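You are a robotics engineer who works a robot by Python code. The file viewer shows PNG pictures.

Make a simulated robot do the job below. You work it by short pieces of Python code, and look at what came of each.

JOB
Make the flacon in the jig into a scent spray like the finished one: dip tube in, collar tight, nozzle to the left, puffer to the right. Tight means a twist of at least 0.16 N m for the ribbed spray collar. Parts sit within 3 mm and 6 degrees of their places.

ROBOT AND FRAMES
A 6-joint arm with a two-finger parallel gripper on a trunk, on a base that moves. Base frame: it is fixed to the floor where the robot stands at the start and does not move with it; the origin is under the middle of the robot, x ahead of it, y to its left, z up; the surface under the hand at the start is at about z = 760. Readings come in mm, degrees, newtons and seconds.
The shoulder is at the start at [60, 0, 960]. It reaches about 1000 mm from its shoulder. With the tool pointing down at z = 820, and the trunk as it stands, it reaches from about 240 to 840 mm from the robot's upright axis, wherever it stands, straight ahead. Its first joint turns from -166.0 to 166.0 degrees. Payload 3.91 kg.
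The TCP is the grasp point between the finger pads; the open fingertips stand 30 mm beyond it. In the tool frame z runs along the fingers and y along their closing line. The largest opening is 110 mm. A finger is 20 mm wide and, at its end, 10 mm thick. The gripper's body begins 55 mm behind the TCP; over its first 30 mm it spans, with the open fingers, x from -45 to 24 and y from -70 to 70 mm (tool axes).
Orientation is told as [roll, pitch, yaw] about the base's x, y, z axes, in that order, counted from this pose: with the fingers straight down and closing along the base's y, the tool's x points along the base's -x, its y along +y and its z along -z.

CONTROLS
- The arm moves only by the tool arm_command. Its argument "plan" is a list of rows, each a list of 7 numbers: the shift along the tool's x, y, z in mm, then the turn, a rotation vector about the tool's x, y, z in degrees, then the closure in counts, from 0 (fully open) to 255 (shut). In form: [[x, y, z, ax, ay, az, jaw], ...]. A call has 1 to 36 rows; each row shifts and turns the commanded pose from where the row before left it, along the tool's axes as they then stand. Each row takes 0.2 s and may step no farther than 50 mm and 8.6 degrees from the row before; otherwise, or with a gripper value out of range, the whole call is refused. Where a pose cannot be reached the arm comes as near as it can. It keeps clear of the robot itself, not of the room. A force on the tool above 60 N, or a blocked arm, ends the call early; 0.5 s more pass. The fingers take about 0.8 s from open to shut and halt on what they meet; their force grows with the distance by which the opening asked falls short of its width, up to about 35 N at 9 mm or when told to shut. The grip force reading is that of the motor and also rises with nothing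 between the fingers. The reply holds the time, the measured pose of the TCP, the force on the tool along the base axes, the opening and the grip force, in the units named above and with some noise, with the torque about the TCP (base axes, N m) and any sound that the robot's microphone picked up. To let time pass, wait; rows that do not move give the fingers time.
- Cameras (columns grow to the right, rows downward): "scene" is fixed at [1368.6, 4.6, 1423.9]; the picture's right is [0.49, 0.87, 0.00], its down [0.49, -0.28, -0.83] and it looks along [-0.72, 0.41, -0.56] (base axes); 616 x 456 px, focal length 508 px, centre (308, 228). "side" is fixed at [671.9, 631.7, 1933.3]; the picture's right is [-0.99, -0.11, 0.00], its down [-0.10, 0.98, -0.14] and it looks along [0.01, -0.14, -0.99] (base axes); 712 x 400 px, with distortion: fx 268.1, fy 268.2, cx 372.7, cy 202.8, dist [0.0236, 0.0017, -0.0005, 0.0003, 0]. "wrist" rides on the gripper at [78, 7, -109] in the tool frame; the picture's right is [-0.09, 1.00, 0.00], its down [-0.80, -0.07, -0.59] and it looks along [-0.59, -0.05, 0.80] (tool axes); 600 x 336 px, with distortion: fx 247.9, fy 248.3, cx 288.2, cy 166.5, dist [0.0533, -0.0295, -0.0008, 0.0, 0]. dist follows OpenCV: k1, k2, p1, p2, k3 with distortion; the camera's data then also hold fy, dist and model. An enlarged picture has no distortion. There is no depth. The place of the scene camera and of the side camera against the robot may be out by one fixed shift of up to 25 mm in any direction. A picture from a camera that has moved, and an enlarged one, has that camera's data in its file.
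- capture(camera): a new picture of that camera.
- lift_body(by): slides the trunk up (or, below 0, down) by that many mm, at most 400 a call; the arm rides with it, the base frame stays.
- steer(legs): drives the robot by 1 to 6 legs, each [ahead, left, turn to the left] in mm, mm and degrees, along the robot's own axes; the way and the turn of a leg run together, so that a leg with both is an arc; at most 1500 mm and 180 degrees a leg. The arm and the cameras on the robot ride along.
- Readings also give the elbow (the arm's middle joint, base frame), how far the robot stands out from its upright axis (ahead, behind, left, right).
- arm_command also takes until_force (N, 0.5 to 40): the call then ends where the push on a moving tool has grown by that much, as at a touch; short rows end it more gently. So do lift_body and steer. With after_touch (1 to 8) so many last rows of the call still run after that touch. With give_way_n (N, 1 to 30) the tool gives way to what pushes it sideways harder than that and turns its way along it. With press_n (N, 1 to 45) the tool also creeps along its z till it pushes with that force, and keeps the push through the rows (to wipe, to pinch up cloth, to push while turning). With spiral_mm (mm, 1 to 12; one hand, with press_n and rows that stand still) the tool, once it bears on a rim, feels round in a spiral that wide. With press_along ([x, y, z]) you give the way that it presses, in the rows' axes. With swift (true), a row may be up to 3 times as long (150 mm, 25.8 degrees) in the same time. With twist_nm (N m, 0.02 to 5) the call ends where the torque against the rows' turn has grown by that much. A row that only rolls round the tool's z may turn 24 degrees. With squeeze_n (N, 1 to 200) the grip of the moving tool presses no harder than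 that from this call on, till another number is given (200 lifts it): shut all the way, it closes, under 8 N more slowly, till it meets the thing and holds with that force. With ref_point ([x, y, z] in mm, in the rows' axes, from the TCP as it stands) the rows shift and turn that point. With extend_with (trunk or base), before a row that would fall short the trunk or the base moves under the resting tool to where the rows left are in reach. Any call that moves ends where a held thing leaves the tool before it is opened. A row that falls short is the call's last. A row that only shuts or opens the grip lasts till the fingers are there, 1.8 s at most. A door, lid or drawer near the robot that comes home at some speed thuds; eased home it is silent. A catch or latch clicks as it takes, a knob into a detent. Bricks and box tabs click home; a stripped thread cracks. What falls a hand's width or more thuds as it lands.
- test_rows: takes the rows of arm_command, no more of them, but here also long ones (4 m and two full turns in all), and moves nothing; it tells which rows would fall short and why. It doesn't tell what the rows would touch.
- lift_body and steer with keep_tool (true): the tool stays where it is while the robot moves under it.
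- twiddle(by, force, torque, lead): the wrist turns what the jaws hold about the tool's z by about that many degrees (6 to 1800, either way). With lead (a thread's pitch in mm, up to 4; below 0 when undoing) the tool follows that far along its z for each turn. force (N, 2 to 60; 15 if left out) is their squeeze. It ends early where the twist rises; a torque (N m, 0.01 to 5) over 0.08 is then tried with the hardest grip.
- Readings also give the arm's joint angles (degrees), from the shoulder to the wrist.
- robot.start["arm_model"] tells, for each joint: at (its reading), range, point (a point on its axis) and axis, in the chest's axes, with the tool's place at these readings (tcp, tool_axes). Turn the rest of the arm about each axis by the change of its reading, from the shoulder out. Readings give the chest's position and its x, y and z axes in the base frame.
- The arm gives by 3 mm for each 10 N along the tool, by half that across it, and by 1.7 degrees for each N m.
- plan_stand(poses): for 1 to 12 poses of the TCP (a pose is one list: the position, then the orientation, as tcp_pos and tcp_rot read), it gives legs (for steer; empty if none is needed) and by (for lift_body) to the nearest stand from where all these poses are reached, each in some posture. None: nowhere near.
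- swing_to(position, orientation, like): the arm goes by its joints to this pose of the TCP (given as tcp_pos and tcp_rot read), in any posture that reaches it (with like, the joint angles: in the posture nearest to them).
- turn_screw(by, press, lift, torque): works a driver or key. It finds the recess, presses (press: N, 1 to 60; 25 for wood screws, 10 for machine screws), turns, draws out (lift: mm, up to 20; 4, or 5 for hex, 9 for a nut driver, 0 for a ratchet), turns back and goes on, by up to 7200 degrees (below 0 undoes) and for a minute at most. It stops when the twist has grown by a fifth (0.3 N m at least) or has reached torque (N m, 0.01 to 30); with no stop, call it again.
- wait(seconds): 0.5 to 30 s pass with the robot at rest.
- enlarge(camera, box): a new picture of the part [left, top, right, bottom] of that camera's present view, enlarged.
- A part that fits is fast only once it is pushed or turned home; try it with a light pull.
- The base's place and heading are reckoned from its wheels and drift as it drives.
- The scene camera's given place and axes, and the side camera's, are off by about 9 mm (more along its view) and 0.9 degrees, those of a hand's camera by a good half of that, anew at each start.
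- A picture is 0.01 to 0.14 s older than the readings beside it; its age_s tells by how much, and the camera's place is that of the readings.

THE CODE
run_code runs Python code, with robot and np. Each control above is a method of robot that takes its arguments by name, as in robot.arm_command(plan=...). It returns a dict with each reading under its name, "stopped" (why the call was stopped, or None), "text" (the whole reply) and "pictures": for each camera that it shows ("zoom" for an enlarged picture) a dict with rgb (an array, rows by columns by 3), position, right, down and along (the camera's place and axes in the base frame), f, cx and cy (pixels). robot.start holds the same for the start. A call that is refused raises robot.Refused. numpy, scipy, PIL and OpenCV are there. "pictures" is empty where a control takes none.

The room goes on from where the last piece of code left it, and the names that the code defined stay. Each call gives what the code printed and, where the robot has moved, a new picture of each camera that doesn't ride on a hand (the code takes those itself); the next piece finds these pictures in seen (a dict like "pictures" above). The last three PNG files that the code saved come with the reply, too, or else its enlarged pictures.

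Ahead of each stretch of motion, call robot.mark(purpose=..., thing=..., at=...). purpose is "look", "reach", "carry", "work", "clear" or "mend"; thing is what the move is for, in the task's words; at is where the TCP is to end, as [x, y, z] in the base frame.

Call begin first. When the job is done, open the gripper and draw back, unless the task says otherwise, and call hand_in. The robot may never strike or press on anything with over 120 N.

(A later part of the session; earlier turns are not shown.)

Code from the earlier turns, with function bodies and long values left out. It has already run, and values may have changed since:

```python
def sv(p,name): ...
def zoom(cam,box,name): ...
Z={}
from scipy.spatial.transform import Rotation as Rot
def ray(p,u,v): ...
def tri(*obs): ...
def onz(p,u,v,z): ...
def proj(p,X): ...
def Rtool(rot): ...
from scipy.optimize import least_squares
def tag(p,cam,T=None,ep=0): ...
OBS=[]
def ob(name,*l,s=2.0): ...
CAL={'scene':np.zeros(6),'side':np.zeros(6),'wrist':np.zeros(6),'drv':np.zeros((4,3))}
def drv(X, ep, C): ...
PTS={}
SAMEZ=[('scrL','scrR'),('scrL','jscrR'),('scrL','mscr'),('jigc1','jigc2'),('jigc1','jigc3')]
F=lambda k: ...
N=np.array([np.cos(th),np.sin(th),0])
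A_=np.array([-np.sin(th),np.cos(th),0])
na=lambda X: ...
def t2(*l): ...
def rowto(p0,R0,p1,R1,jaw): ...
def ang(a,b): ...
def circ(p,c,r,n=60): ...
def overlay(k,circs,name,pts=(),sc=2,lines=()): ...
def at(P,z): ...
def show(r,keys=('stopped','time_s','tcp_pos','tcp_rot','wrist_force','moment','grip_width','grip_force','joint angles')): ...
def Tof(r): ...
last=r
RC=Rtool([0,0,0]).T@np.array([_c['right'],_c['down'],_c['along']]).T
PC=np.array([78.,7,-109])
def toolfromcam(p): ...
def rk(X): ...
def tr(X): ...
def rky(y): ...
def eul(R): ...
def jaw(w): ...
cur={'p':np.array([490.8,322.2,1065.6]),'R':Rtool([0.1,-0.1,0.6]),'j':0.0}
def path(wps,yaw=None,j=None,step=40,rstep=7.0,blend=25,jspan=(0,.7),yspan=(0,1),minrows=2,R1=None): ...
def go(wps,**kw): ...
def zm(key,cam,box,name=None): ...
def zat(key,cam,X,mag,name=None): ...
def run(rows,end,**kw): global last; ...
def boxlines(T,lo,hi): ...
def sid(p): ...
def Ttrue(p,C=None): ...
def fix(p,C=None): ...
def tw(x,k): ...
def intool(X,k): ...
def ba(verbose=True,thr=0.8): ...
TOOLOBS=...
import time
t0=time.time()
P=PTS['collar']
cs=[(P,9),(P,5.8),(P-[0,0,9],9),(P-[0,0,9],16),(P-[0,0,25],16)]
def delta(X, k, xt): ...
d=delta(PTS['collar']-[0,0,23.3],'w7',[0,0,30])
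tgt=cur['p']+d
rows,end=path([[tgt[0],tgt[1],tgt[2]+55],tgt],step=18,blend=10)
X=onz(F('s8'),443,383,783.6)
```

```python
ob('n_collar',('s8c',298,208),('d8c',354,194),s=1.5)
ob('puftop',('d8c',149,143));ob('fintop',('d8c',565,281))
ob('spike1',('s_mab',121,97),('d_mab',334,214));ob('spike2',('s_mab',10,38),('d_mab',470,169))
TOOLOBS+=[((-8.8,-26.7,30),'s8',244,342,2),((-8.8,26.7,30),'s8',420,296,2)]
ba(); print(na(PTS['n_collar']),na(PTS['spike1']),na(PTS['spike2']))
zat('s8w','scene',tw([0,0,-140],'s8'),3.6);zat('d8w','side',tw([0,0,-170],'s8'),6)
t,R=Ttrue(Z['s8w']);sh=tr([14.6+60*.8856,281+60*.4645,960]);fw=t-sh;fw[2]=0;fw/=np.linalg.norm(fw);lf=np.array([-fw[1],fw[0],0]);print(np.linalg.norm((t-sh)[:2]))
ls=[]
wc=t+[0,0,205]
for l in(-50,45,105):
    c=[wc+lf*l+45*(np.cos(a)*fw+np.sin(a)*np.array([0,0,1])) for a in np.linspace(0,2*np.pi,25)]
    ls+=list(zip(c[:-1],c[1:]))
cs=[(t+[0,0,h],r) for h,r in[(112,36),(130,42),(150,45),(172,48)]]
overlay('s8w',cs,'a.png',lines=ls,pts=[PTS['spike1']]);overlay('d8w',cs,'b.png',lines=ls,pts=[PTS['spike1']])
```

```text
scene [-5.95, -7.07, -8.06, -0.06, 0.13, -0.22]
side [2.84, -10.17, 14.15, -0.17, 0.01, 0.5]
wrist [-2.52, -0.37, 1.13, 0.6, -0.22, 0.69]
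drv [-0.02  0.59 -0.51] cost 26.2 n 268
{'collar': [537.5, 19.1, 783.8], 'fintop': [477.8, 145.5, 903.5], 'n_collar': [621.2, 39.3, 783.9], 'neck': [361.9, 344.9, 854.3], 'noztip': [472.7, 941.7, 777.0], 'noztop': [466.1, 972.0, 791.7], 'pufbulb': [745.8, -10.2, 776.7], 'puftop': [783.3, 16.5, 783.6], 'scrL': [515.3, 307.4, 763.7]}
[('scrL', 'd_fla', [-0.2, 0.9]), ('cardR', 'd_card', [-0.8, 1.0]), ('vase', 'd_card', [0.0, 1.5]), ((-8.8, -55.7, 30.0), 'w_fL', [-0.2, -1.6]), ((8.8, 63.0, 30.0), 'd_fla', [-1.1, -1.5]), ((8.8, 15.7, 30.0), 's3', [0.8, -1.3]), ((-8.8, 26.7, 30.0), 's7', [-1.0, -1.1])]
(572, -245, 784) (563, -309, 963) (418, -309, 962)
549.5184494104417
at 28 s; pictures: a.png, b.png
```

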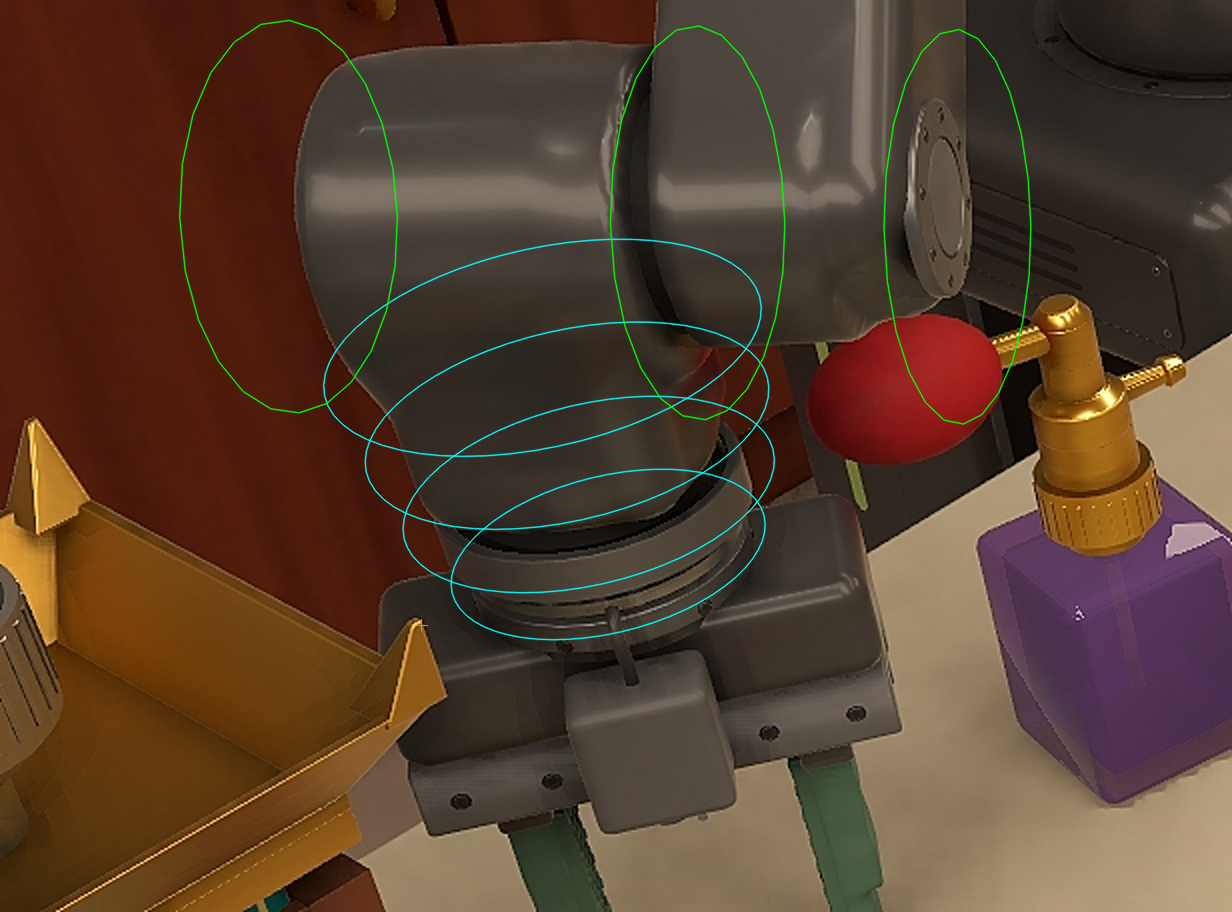

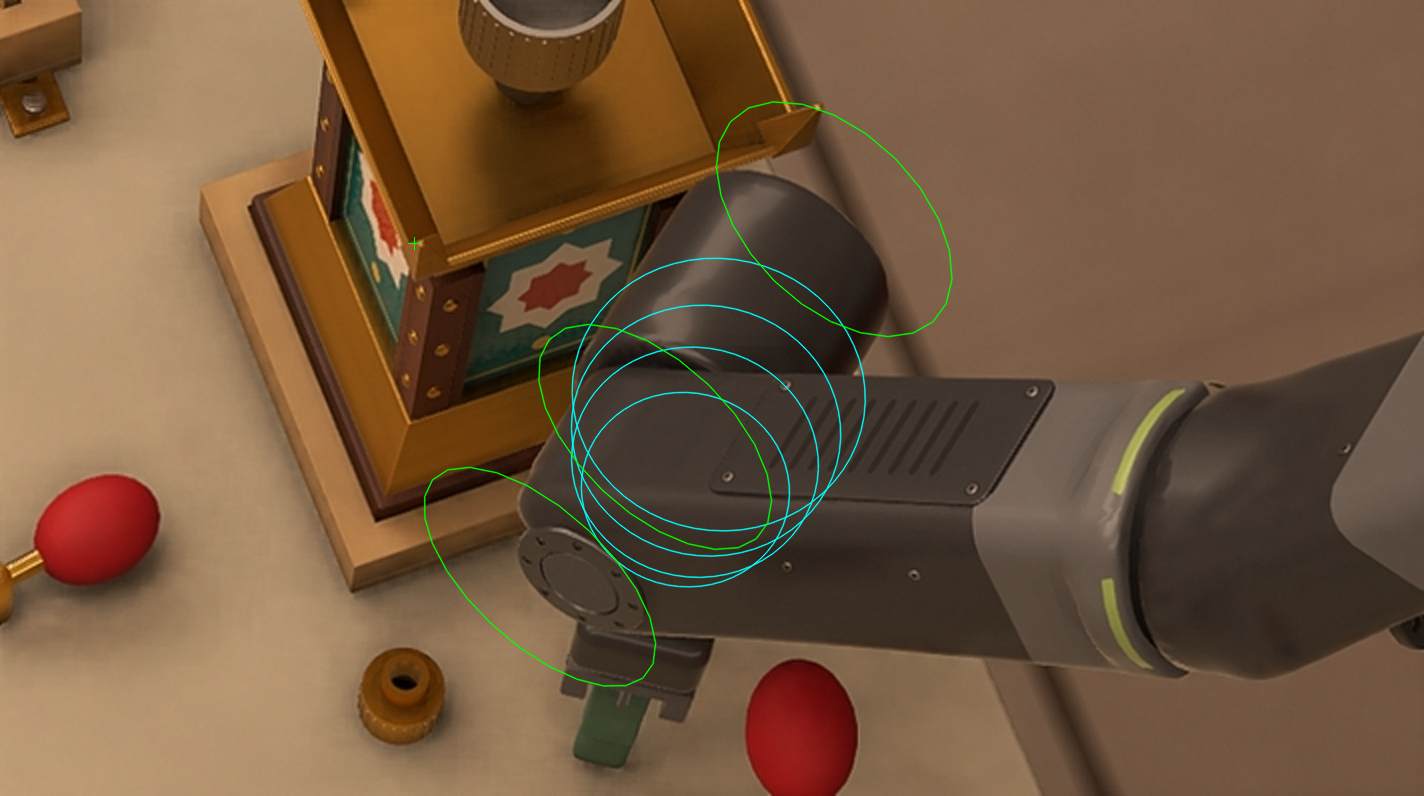

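```python
def TB(n,a,z): return n*N+a*A_+np.array([0,0,z])
# obstacle points (true frame)
ob_m=[]
for z,h in[(790,62),(820,55),(860,55),(895,58),(920,64),(945,71),(963,72.5)]:
    for s in np.linspace(-1,1,25):
        ob_m+=[TB(490.5+h*s,-381+h,z),TB(490.5+h,-381+h*s,z)]
ob_m=np.array(ob_m)
u=np.array([np.cos(np.radians(-76.5)),np.sin(np.radians(-76.5)),0]);v=np.array([-u[1],u[0],0])
ob_b=np.array([PTS['finbulb']+24*np.cos(a)*u+18*np.sin(a)*(np.cos(b)*v+np.sin(b)*np.array([0,0,1])) for a in np.linspace(0,np.pi,14) for b in np.linspace(0,2*np.pi,16)]+[PTS['fintop']+[8*np.cos(a),8*np.sin(a),-h] for a in np.linspace(0,6.3,8) for h in(0,20,40)])
cR,cL,cF=PTS['cardR'],PTS['cardL'],PTS['cardF']
ob_c=np.array([cF+(cR-cL)*s+(cL-cF)*t for s in np.linspace(0,1,40) for t in np.linspace(0,1,30)])
OBST={'burner':ob_m,'model':ob_b,'card':ob_c}
def dbox(P,lo,hi): return np.linalg.norm(np.maximum(np.maximum(np.array(lo)-P,P-np.array(hi)),0),axis=1).min()
SH=np.array([14.6+60*.8856,281+60*.4645,960])
def clear(rows):
    p,R=cur['p'].copy(),cur['R'].copy();out={}
    for q in rows:
      for h in range(2):
        p=p+R@np.array(q[:3])/2 if h==0 else pe
        if h==0: pe=p+R@np.array(q[:3])/2; Re=R@Rot.from_rotvec(q[3:6],degrees=True).as_matrix(); R=R@Rot.from_rotvec(np.array(q[3:6])/2,degrees=True).as_matrix()
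        else: R=Re
        w=55*(1-q[6]/255); fw=p-SH;fw[2]=0;fw/=np.linalg.norm(fw);M=np.array([fw,[-fw[1],fw[0],0],[0,0,1]]).T
        for nm,O in OBST.items():
            Or=(O-drv(None,2,CAL)[1])@drv(None,2,CAL)[0];P=(Or-p)@R;Q=(Or-p)@M
            for part,dd in(('body',dbox(P,(-24,-58,-102),(24,58,-55))),('box',dbox(P,(-45,-20,-100),(-20,20,-55))),('cam',dbox(P,(20,-15,-128),(98,29,-92))),('fing',dbox(P,(-10,-w-15,-55),(10,w+15,30))),('wrist',min(dbox(Q,(-37,-39,100),(37,39,245)),dbox(Q,(-300,35,168),(37,105,300))))):
                out[(nm,part)]=min(out.get((nm,part),999),round(float(dd)))
    return {k:v for k,v in out.items() if v<45}
Cn=cur['p']+delta(PTS['n_collar']-[0,0,23.3],'s8',[0,0,30]);print(Cn)
p=cur['p'];m=rk(TB(540,-224,834))
rows,end=path([[p[0]+12,p[1]+5,826],m,Cn+[0,0,40]],yaw=rky(-56),yspan=(.4,1),step=24,blend=18)
print(len(rows),clear(rows))
```

```text
[622.42710253  43.56376187 791.17137645]
14 {('burner', 'body'): 27, ('burner', 'box'): 22, ('burner', 'wrist'): 9, ('model', 'body'): 21, ('model', 'cam'): 9, ('model', 'wrist'): 28}
at 28 s; pictures: none, as the robot has not moved
```

```python
rows,end=path([[p[0]+12,p[1]+4,826],m,Cn+[0,0,38]],yaw=rky(-45),yspan=(.5,1),step=24,blend=18)
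print(len(rows),clear(rows))
robot.mark(purpose='mend',thing='collar',at=[float(x) for x in Cn])
r=run(rows,end)
zat('w9','wrist',PTS['n_collar']-[0,0,3],3.3,'a.png')
zat('s9','scene',PTS['n_collar']+[0,0,35],5,'b.png')
zat('d9','side',PTS['n_collar']+[0,0,140],6,'c.png')
```

```text
13 {('burner', 'body'): 26, ('burner', 'box'): 23, ('burner', 'wrist'): 9, ('model', 'body'): 21, ('model', 'cam'): 11, ('model', 'wrist'): 28}
{'stopped': None, 'time_s': 31.2, 'tcp_pos': [622.2, 43.2, 831.4], 'tcp_rot': [0.1, -0.2, -44.4], 'wrist_force': [-0.5, -0.7, -0.1], 'moment': [-0.02, 0.01, 0.05], 'grip_width': 52.0, 'grip_force': 0.1, 'joint angles': [47.1, 53.9, 0.0, 64.8, 0.0, 61.0, 25.0]}
 cmd [622.4  43.6 829.2] [  0.     0.   -44.49]  cam-derived [621.4  43.4 829.8] [  0.16  -0.09 -44.6 ]
 | ["joints allow a turn about the tool's z of: [140.0, -190.0]"]
at 31 s; pictures: scene, side, a.png, b.png, c.png
```

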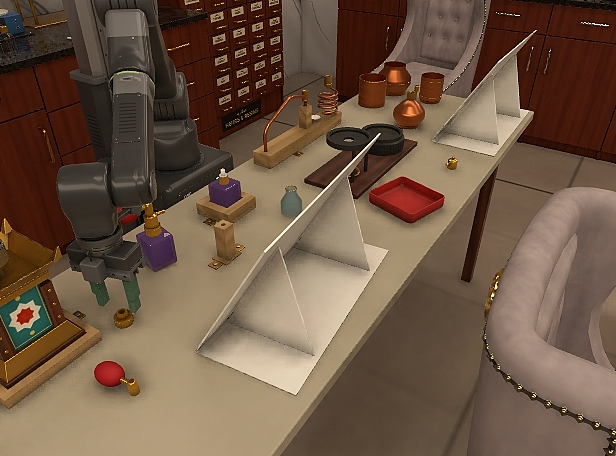

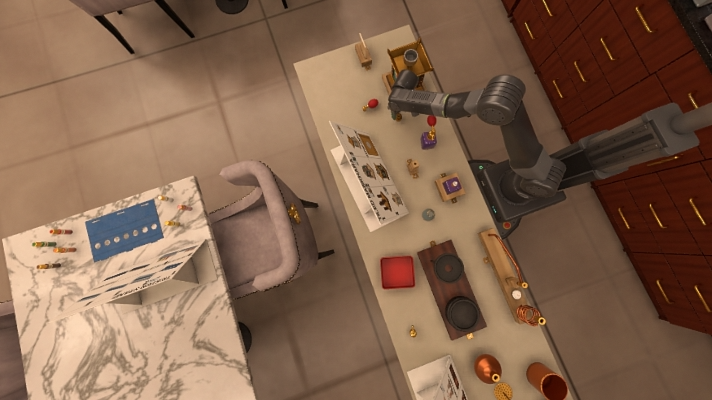

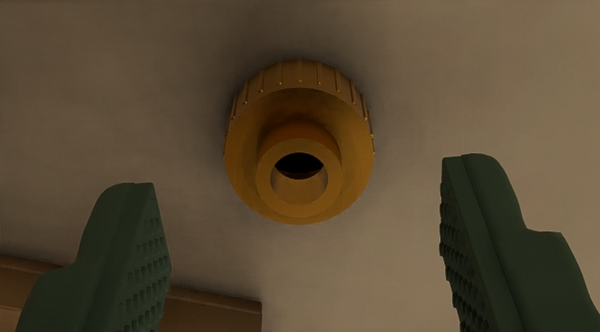

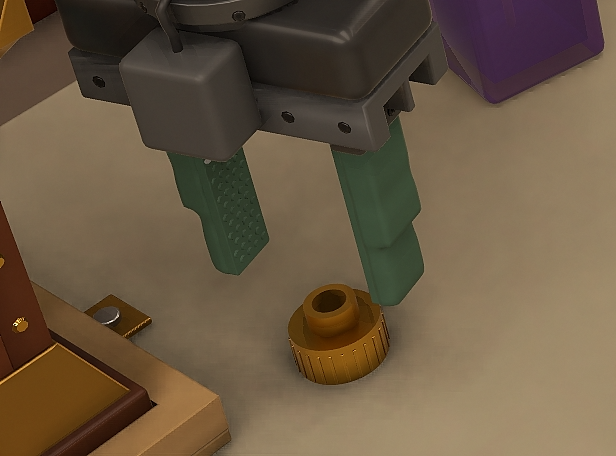

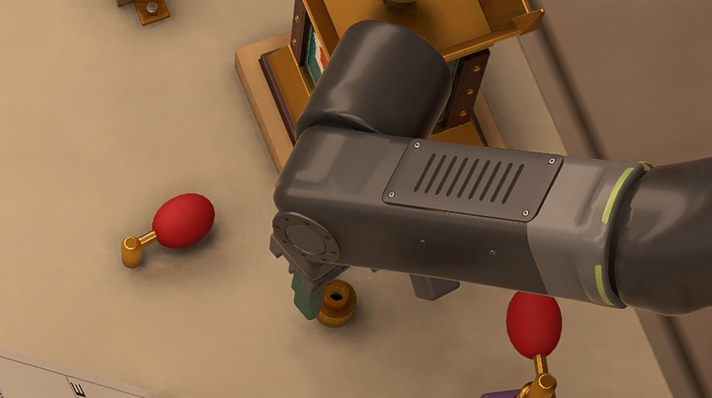

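```python
ob('n_collar',('w9',299,178.5),('s9',329,300),s=1.5)
TOOLOBS+=[((8.8,-26.7,30),'w9',153,183,3),((8.8,26.7,30),'w9',442,158,3),((-8.8,-26.7,30),'s9',238,275,2),((8.8,-26.7,30),'s9',269,240,2)]
ba();print(intool(PTS['n_collar'],'w9'))
zat('s9w','scene',PTS['spike1']+[0,30,20],5)
t,R=Ttrue(Z['s9w'])
overlay('s9w',[(t+[0,0,h],38) for h in(133,171)],'a.png',pts=[PTS['spike1'],PTS['spike1']+[0,0,39]])
P=PTS['n_collar'];cs=[(P,9),(P,5.8),(P-[0,0,9],9),(P-[0,0,9],16),(P-[0,0,25.5],16)]
overlay('w9',cs,'b.png',lines=[(tw([0,0,0],'w9'),tw([0,0,47],'w9'))])
```

```text
scene [-6.34, -7.58, -7.95, -0.06, 0.13, -0.25]
side [2.04, -9.87, 14.53, -0.19, -0.04, 0.49]
wrist [-2.43, -0.24, 1.26, 0.62, -0.26, 0.72]
drv [ 0.07  0.59 -0.5 ] cost 28.8 n 286
{'collar': [537.6, 19.1, 784.0], 'fintop': [477.8, 145.5, 903.5], 'n_collar': [621.8, 39.1, 784.9], 'neck': [362.0, 344.9, 854.4], 'noztip': [473.0, 941.8, 777.0], 'noztop': [466.5, 972.1, 791.6], 'pufbulb': [746.0, -10.3, 777.2], 'puftop': [783.5, 16.3, 784.1], 'scrL': [515.4, 307.3, 763.8]}
[('cardR', 'd_card', [-0.8, 1.0]), ('vase', 'd_card', [0.0, 1.5]), ('n_collar', 'd8c', [0.1, -1.3]), ((-8.8, -55.7, 30.0), 'w_fL', [-0.2, -1.6]), ((8.8, 63.0, 30.0), 'd_fla', [-1.1, -1.5]), ((8.8, 15.7, 30.0), 's3', [0.8, -1.3]), ((-8.8, 26.7, 30.0), 's7', [-0.9, -1.0]), ((-8.8, -26.7, 30.0), 's9', [0.9, -0.5])]
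[ 0.09 -0.07 44.57]
at 31 s; pictures: a.png, b.png
```

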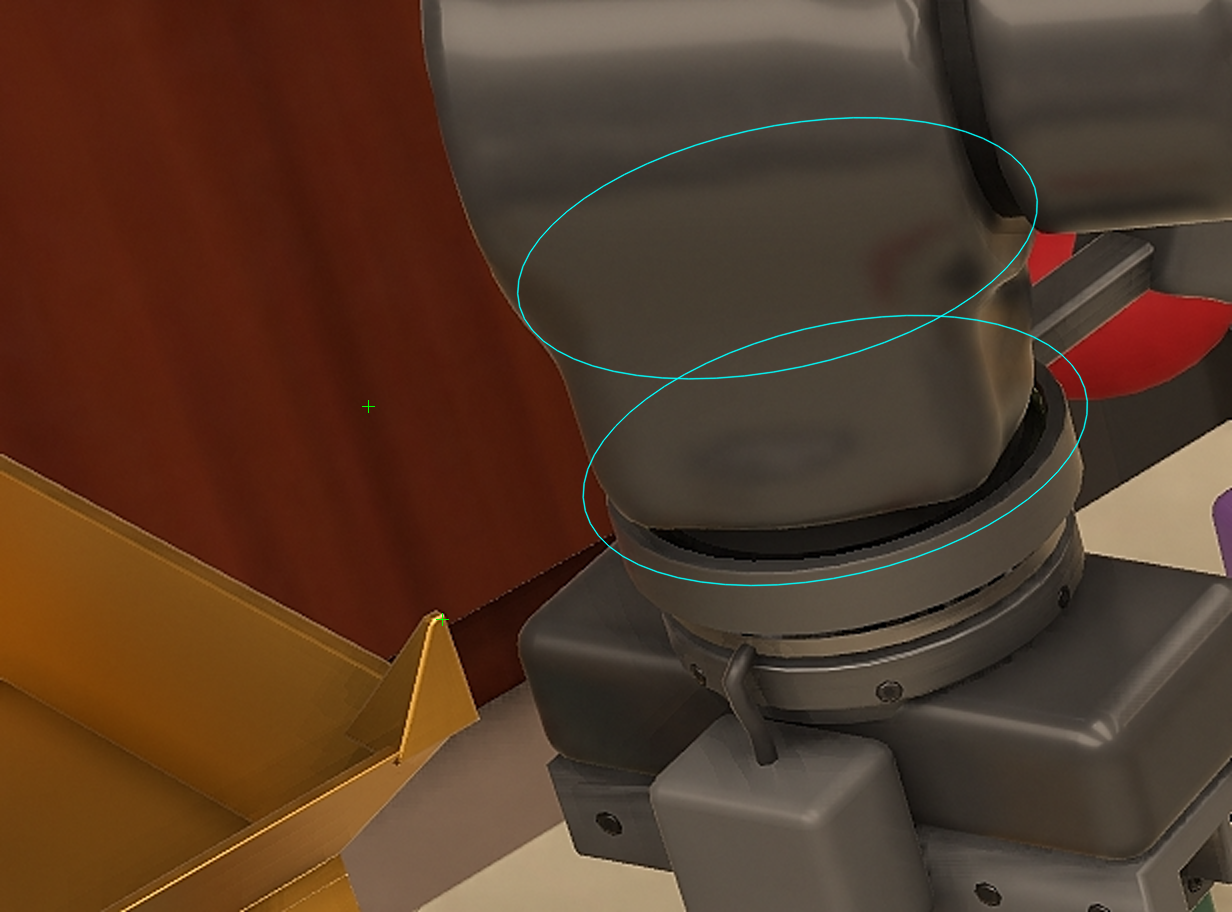

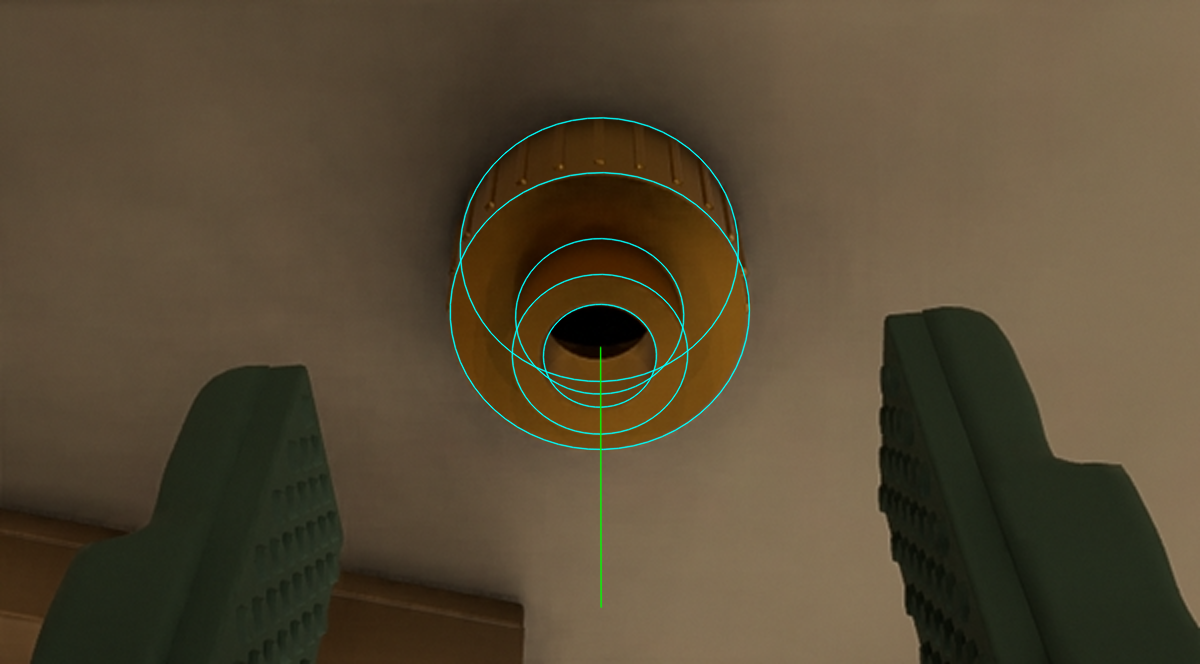

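```python
robot.mark(purpose='reach',thing='collar',at=[622.4,43.6,791.7])
rows,end=path([cur['p']+[0,0,-37.5]],step=12)
rows+=[[0,0,0,0,0,0,255]];end['j']=255
r=run(rows,end,squeeze_n=25)
zat('w10','wrist',PTS['n_collar']-[0,0,8],4,'a.png')
zat('s10','scene',PTS['n_collar'],6,'b.png')
```

```text
{'stopped': None, 'time_s': 34.8, 'tcp_pos': [622.6, 44.1, 792.0], 'tcp_rot': [0.0, 0.1, -44.6], 'wrist_force': [0.4, 0.4, 0.6], 'moment': [0.02, -0.02, 0.0], 'grip_width': 30.9, 'grip_force': 23.6, 'joint angles': [47.1, 57.2, 0.0, 65.3, -0.1, 57.4, 25.2]}
 cmd [622.4  43.6 791.7] [  0.     0.   -44.49]  cam-derived [622.   43.9 791.3] [ 1.000e-02  1.000e-01 -4.468e+01]
 | ["joints allow a turn about the tool's z of: [140.0, -190.0]"]
at 35 s; pictures: scene, side, a.png, b.png
```

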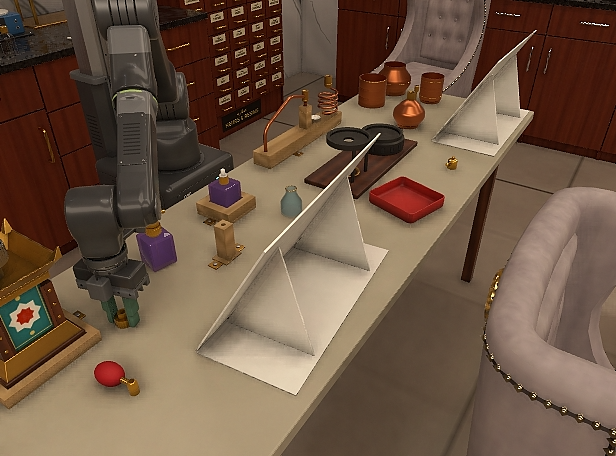

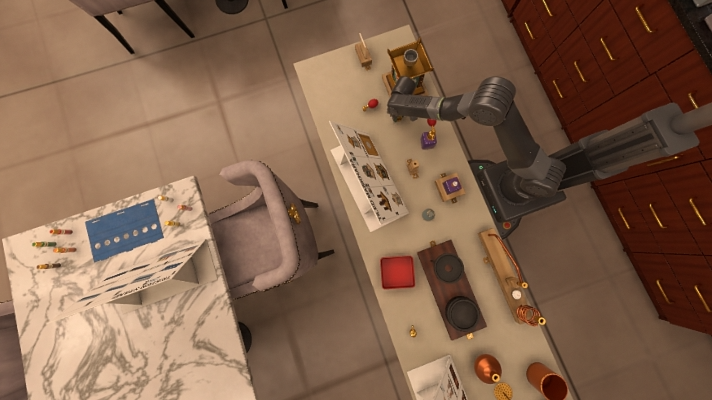

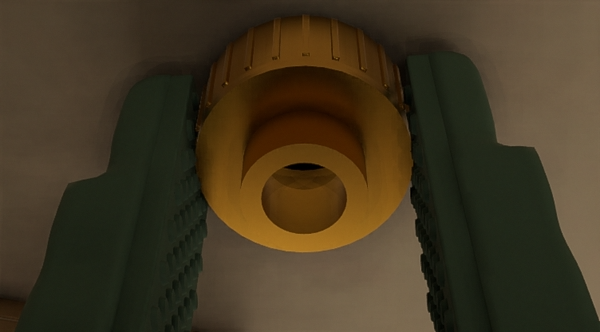

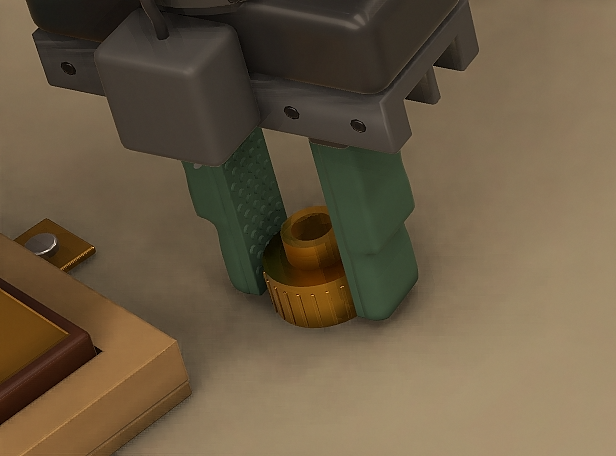

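```python
NK=np.array([359.0,345.8])
p=cur['p'].copy()
robot.mark(purpose='carry',thing='collar',at=[359.,345.8,882.])
rows,end=path([p+[0,0,30],[p[0]-2,p[1]+14,985],[NK[0],NK[1],985],[NK[0],NK[1],914]],yaw=rky(60),yspan=(.27,.95),blend=[12,50,45],step=36,rstep=8.2)
print(len(rows),clear(rows))
```

```text
22 {('burner', 'body'): 25, ('burner', 'box'): 18, ('burner', 'wrist'): 9, ('model', 'cam'): 36}
at 35 s; pictures: none, as the robot has not moved
```

```python
r=run(rows,end)
zat('w11','wrist',PTS['neck']+[0,0,22],4,'a.png')
zat('s11','scene',PTS['neck']+[0,0,25],6,'b.png')
```

```text
{'stopped': None, 'time_s': 39.6, 'tcp_pos': [358.4, 347.8, 915.7], 'tcp_rot': [0.2, 0.1, 60.4], 'wrist_force': [0.4, 0.2, -1.0], 'moment': [0.04, -0.03, 0.01], 'grip_width': 30.9, 'grip_force': 24.0, 'joint angles': [7.6, 12.5, 0.0, 117.4, 0.1, 50.3, -40.4]}
 cmd [359.  345.8 914. ] [ 0.   0.  60.5]  cam-derived [359.7 348.  914.3] [ 0.26  0.11 60.29]
 | ["joints allow a turn about the tool's z of: [210.0, -130.0]"]
at 40 s; pictures: scene, side, a.png, b.png
```

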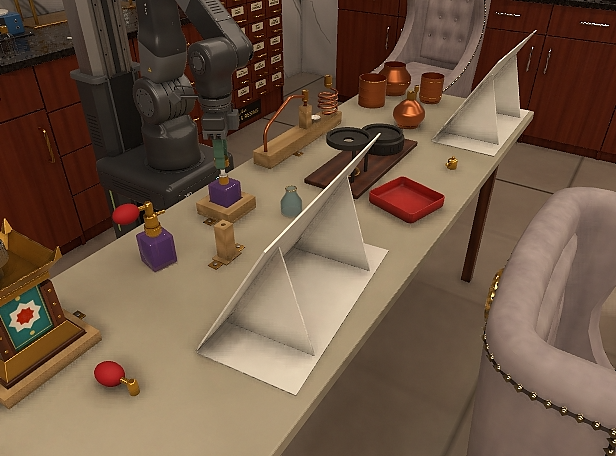

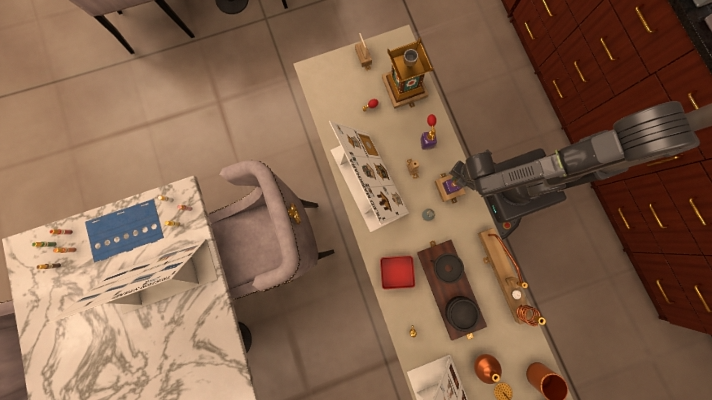

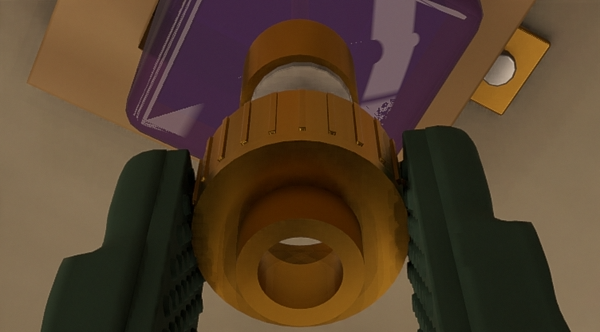

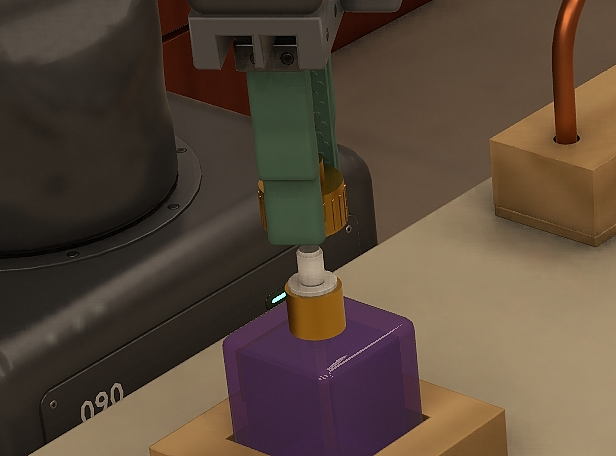

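```python
# collar in the hand: stub top centre seen by the wrist camera, 7 mm down the tool axis
o,dv=ray(F('w11'),301,269);t,R=Ttrue(Z['w11']);ol=R.T@(o-t);dl=R.T@dv;ch=ol+dl*(7.1-ol[2])/dl[2];print('collar in tool',ch)
print('neck in tool',intool(PTS['neck'],'w11'))
P=tw(ch,'w11');Q=PTS['neck']
cs=[(P,9),(P,5.8),(P-[0,0,9],16),(P-[0,0,25.5],16),(Q,11),(Q-[0,0,18],11),(Q+[0,0,2],9.3),(Q+[0,0,16],4)]
overlay('w11',cs,'a.png');overlay('s11',cs,'b.png')
print('collar-neck',P-Q)
```

```text
collar in tool [0.48807489 0.18309881 7.1       ]
neck in tool [ 0.75  0.08 59.96]
collar-neck [ 0.29391387  0.24797358 52.85733632]
at 40 s; pictures: a.png, b.png
```

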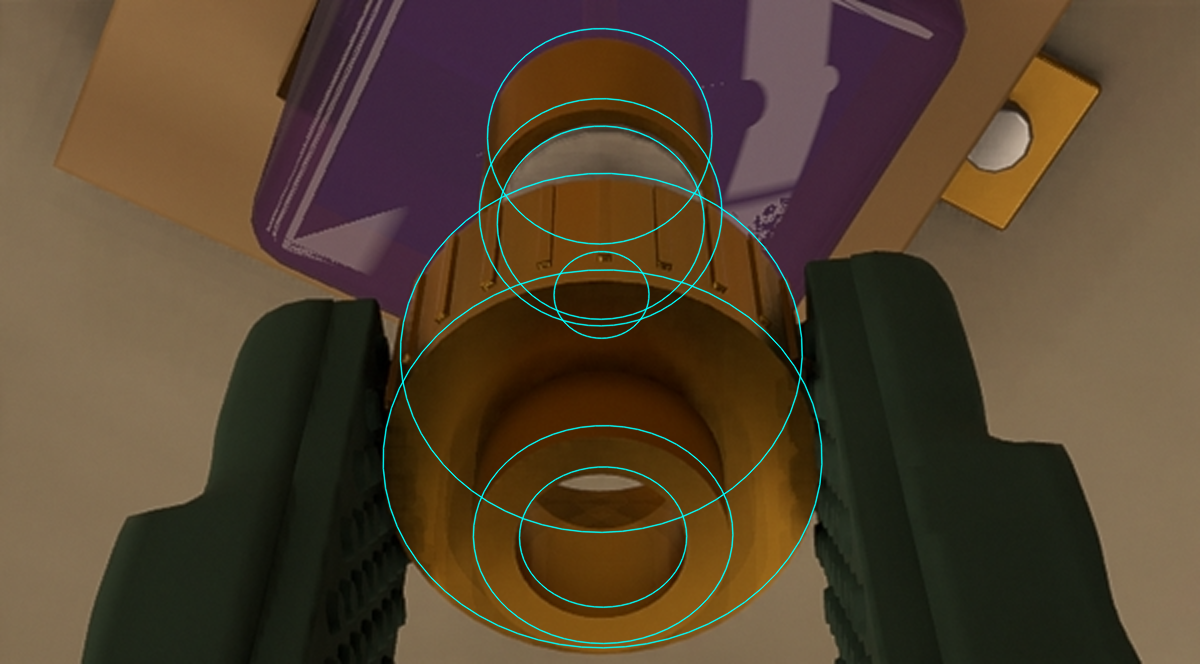

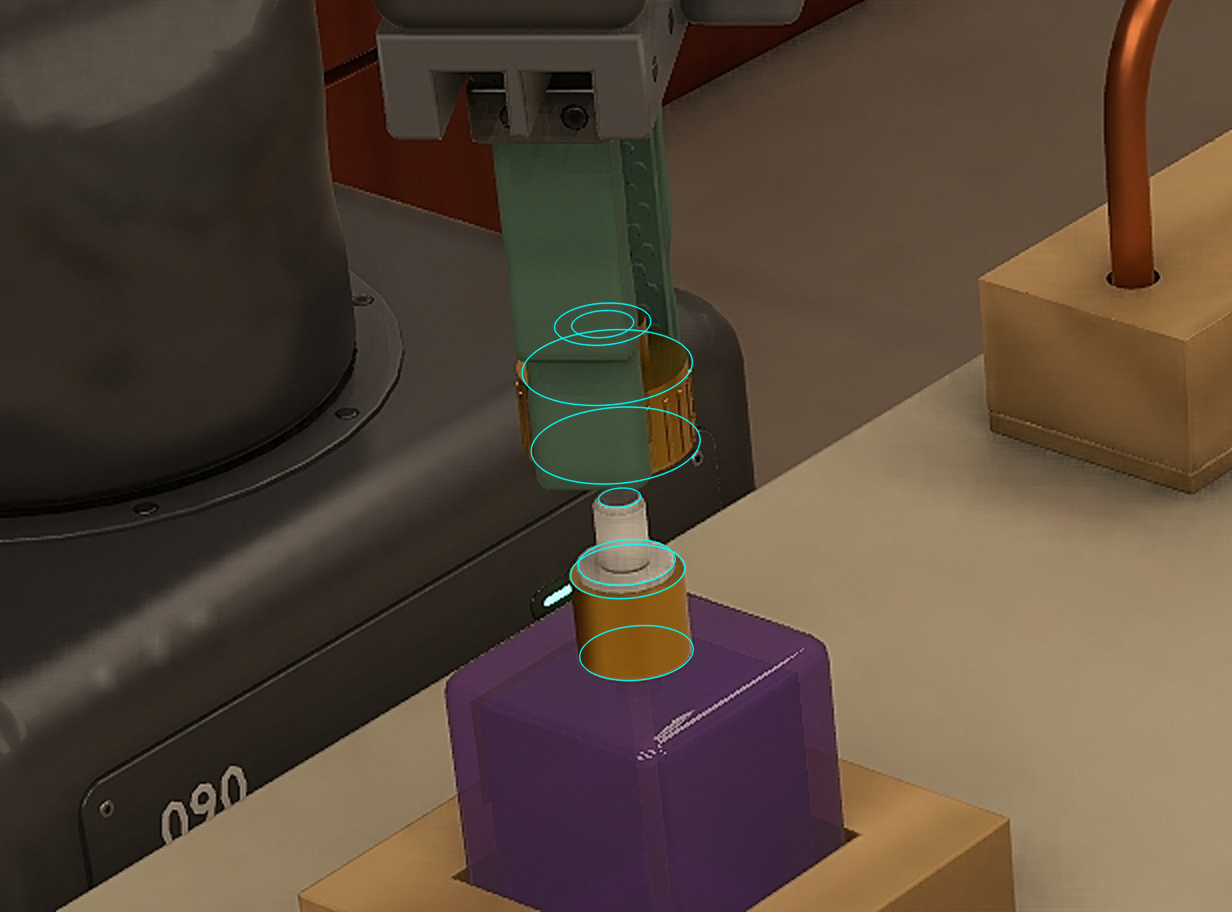

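```python
p=cur['p']+cur['R']@np.array([-0.35,0,0])
r=go([[p[0],p[1],p[2]-8],[p[0],p[1],p[2]-41]],step=4,until_force=4,blend=3)
zat('w12','wrist',PTS['neck']+[0,0,2],4,'a.png')
zat('s12','scene',PTS['neck']+[0,0,5],6,'b.png')
```

```text
{'stopped': "stopped in row 10: the force on the tool changed by as much as was asked; the commanded pose now lies on the row's line, as far along as the tool got", 'time_s': 42.1, 'tcp_pos': [358.0, 346.9, 887.1], 'tcp_rot': [0.3, 0.1, 60.3], 'wrist_force': [0.2, -0.6, -0.8], 'moment': [0.01, -0.03, 0.02], 'grip_width': 30.9, 'grip_force': 23.9, 'joint angles': [7.6, 16.4, 0.0, 119.5, 0.2, 44.3, -40.3]}
 cmd [359.2 346.1 886.9] [ 0.   0.  60.5]  cam-derived [358.2 347.9 886.1] [ 0.22  0.12 60.25]
 | ["joints allow a turn about the tool's z of: [210.0, -130.0]"]
at 42 s; pictures: scene, side, a.png, b.png
```

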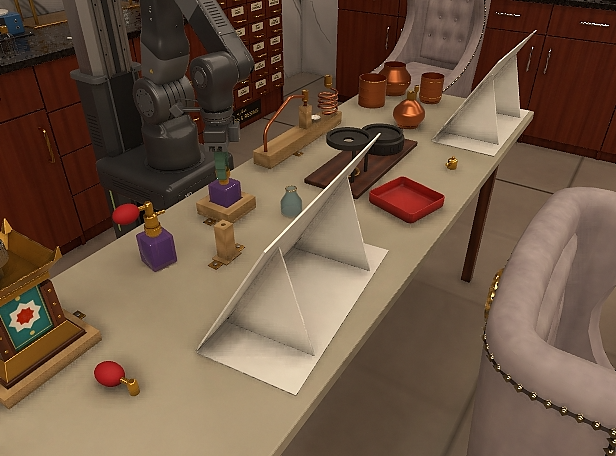

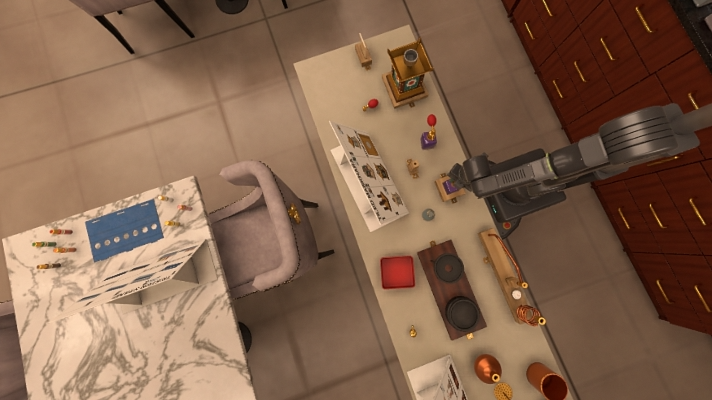

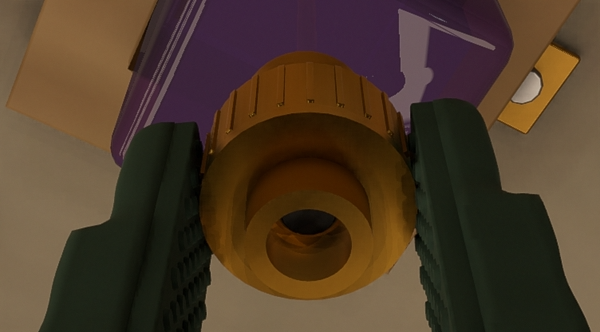

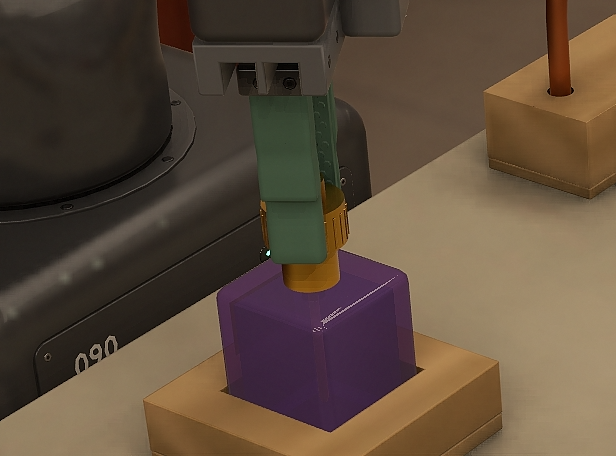

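```python
zat('w12b','wrist',PTS['neck']+[0,0,5],6)
zm('s12b','scene',[200,155,250,192])
k='w12b'
print('neck in tool',intool(PTS['neck'],k))
P=tw([0,0.15,7.1],k);Q=PTS['neck']
cs=[(P,9),(P,5.8),(P-[0,0,9],16),(P-[0,0,25.5],16),(Q-[0,0,18],11)]
overlay(k,cs,'a.png');overlay('s12b',cs+[(Q,11)],'b.png');sv(Z['s12b'],'c.png')
```

```text
neck in tool [-0.1  -1.   31.75]
at 42 s; pictures: a.png, b.png, c.png
```

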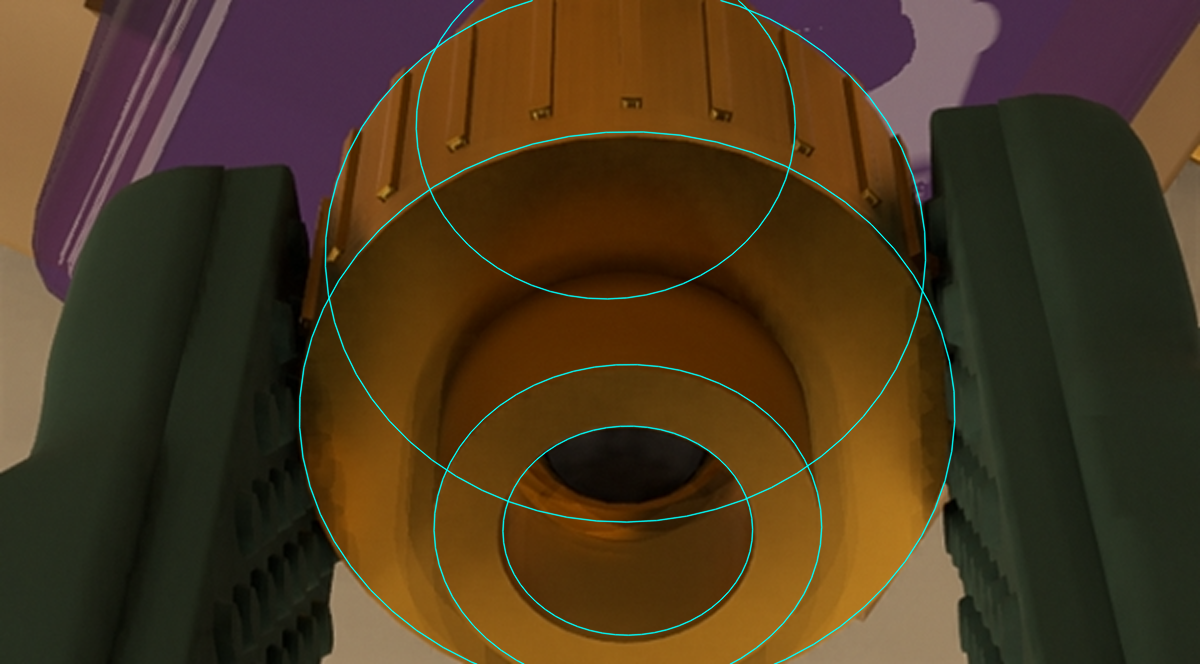

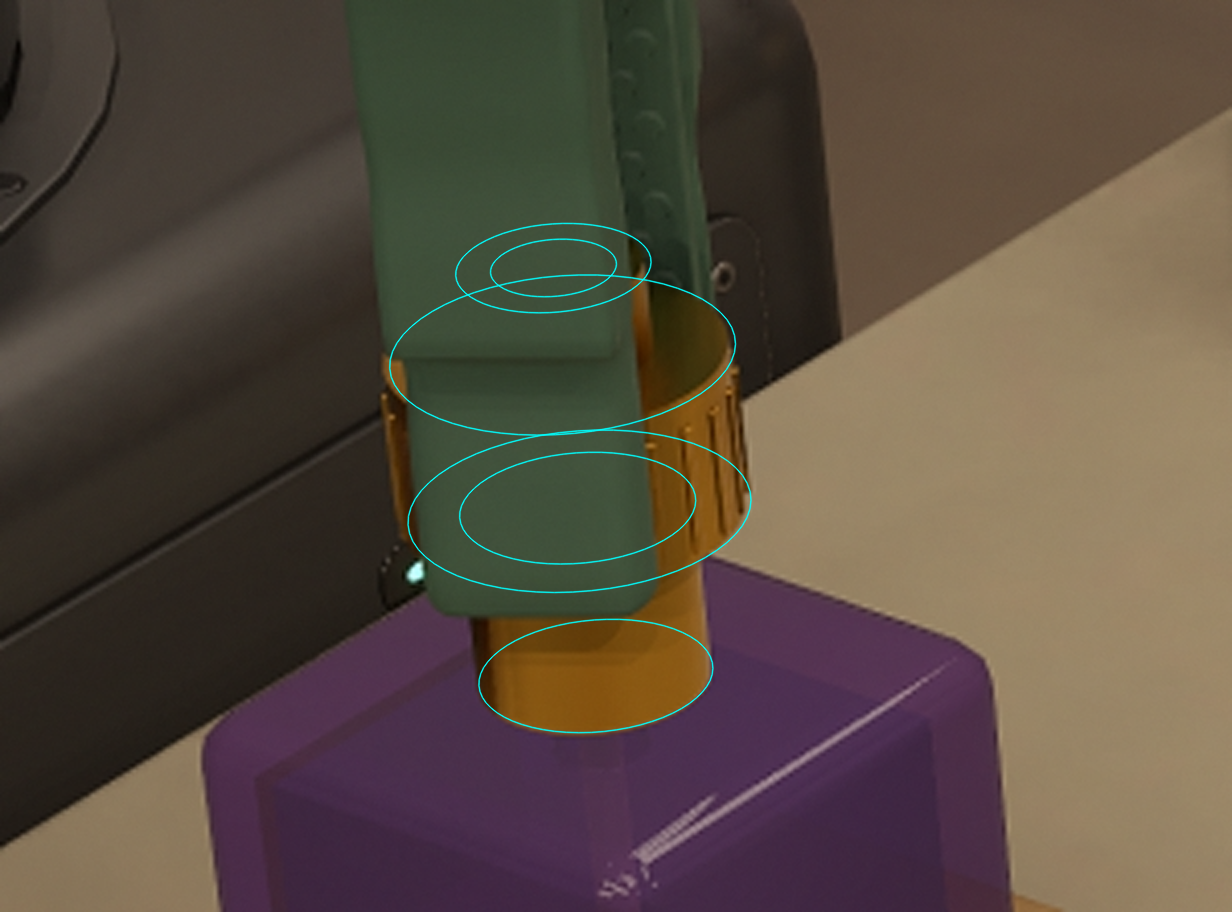

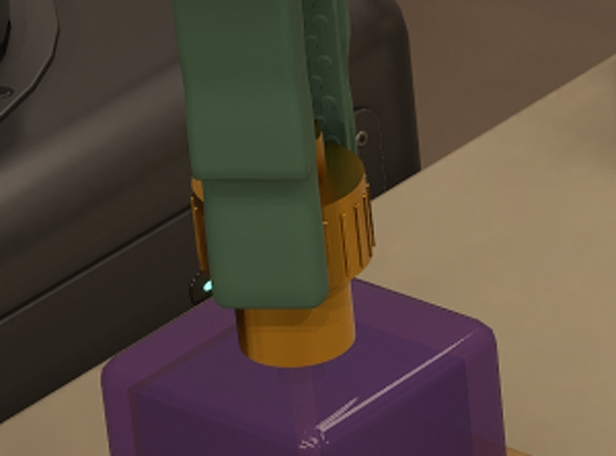

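```python
robot.mark(purpose='work',thing='collar',at=[359.2,346.1,876.])
angs=[4,8]+[12]*15+[6]
rows=[[0,0,0,0,0,a,255] for a in angs]
yw=cur['yaw']-sum(angs)
r=run(rows,{'p':cur['p'].copy(),'R':Rtool([0,0,yw]),'yaw':yw},press_n=5,twist_nm=0.12)
zat('w13','wrist',PTS['neck']+[0,0,0],4,'a.png')
zm('s13','scene',[200,155,250,192],'b.png')
```

```text
{'stopped': None, 'time_s': 46.1, 'tcp_pos': [358.3, 346.6, 881.5], 'tcp_rot': [0.3, 0.0, -137.5], 'wrist_force': [-0.5, -4.3, 4.1], 'moment': [-0.14, -0.1, 0.03], 'grip_width': 30.9, 'grip_force': 22.8, 'joint angles': [7.2, 17.3, 0.0, 120.3, -0.5, 42.4, 158.3]}
 cmd [359.2 346.1 881. ] [   0.     0.  -137.5]  cam-derived [358.1 346.  879.9] [ 4.3000e-01 -1.0000e-01 -1.3759e+02]
 | ["joints allow a turn about the tool's z of: [10.0, -330.0]"]
at 46 s; pictures: scene, side, a.png, b.png
```

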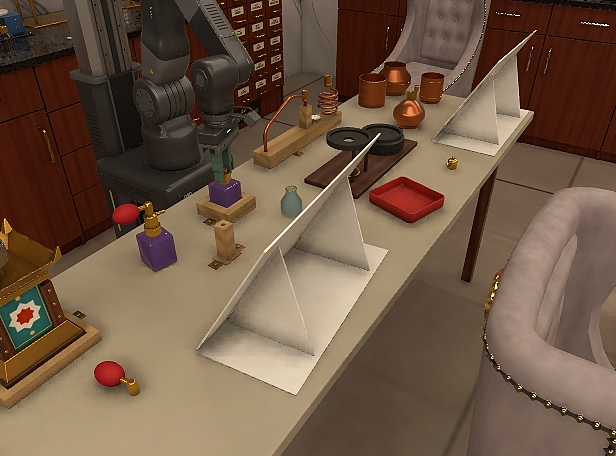

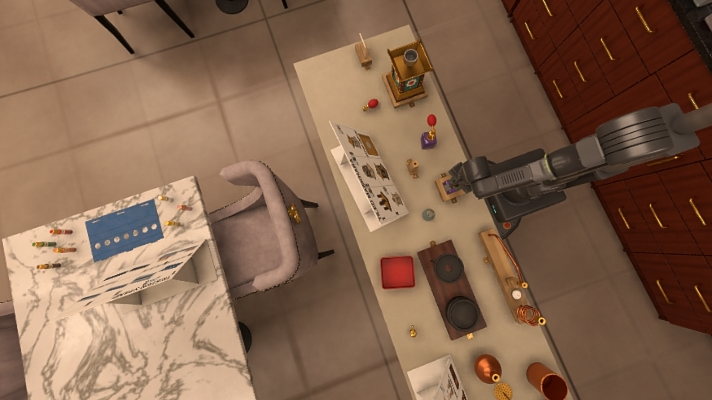

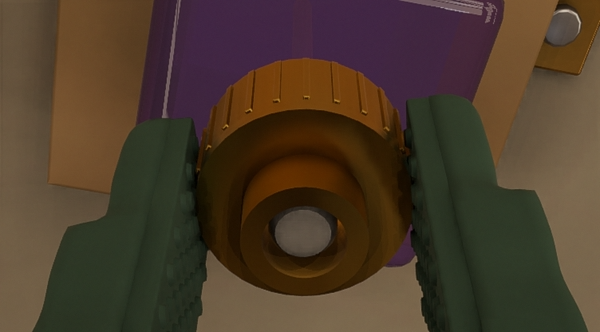

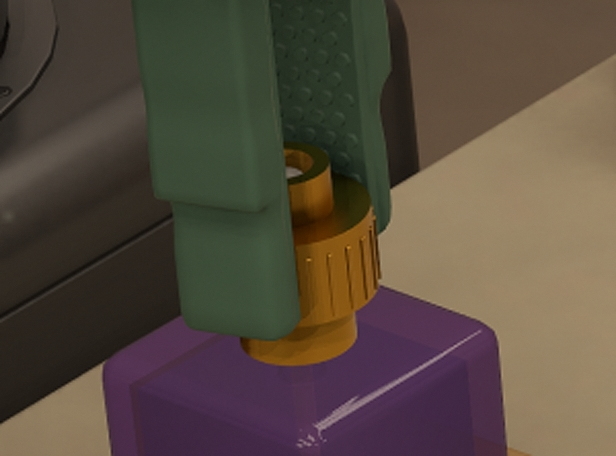

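```python
zat('sF','scene',PTS['fintop']-[0,0,40],8)
P=PTS['fintop'];print(P)
cs=[(P,4.5),(P-[0,0,4],8),(P-[0,0,26],8),(P-[0,0,30],13),(P-[0,0,52],13),(P-[0,0,52.5],16),(P-[0,0,69],16),(P-[0,0,75],11)]
overlay('sF',cs,'a.png')
Q=PTS['neck'];P=np.array([Q[0],Q[1],Q[2]+19.5])
cs=[(P,9),(P-[0,0,9],16),(P-[0,0,25.5],16),(Q-[0,0,18],11)]
overlay('s13',cs,'b.png')
```

```text
[477.80460228 145.47385115 903.54557213]
at 46 s; pictures: a.png, b.png
```

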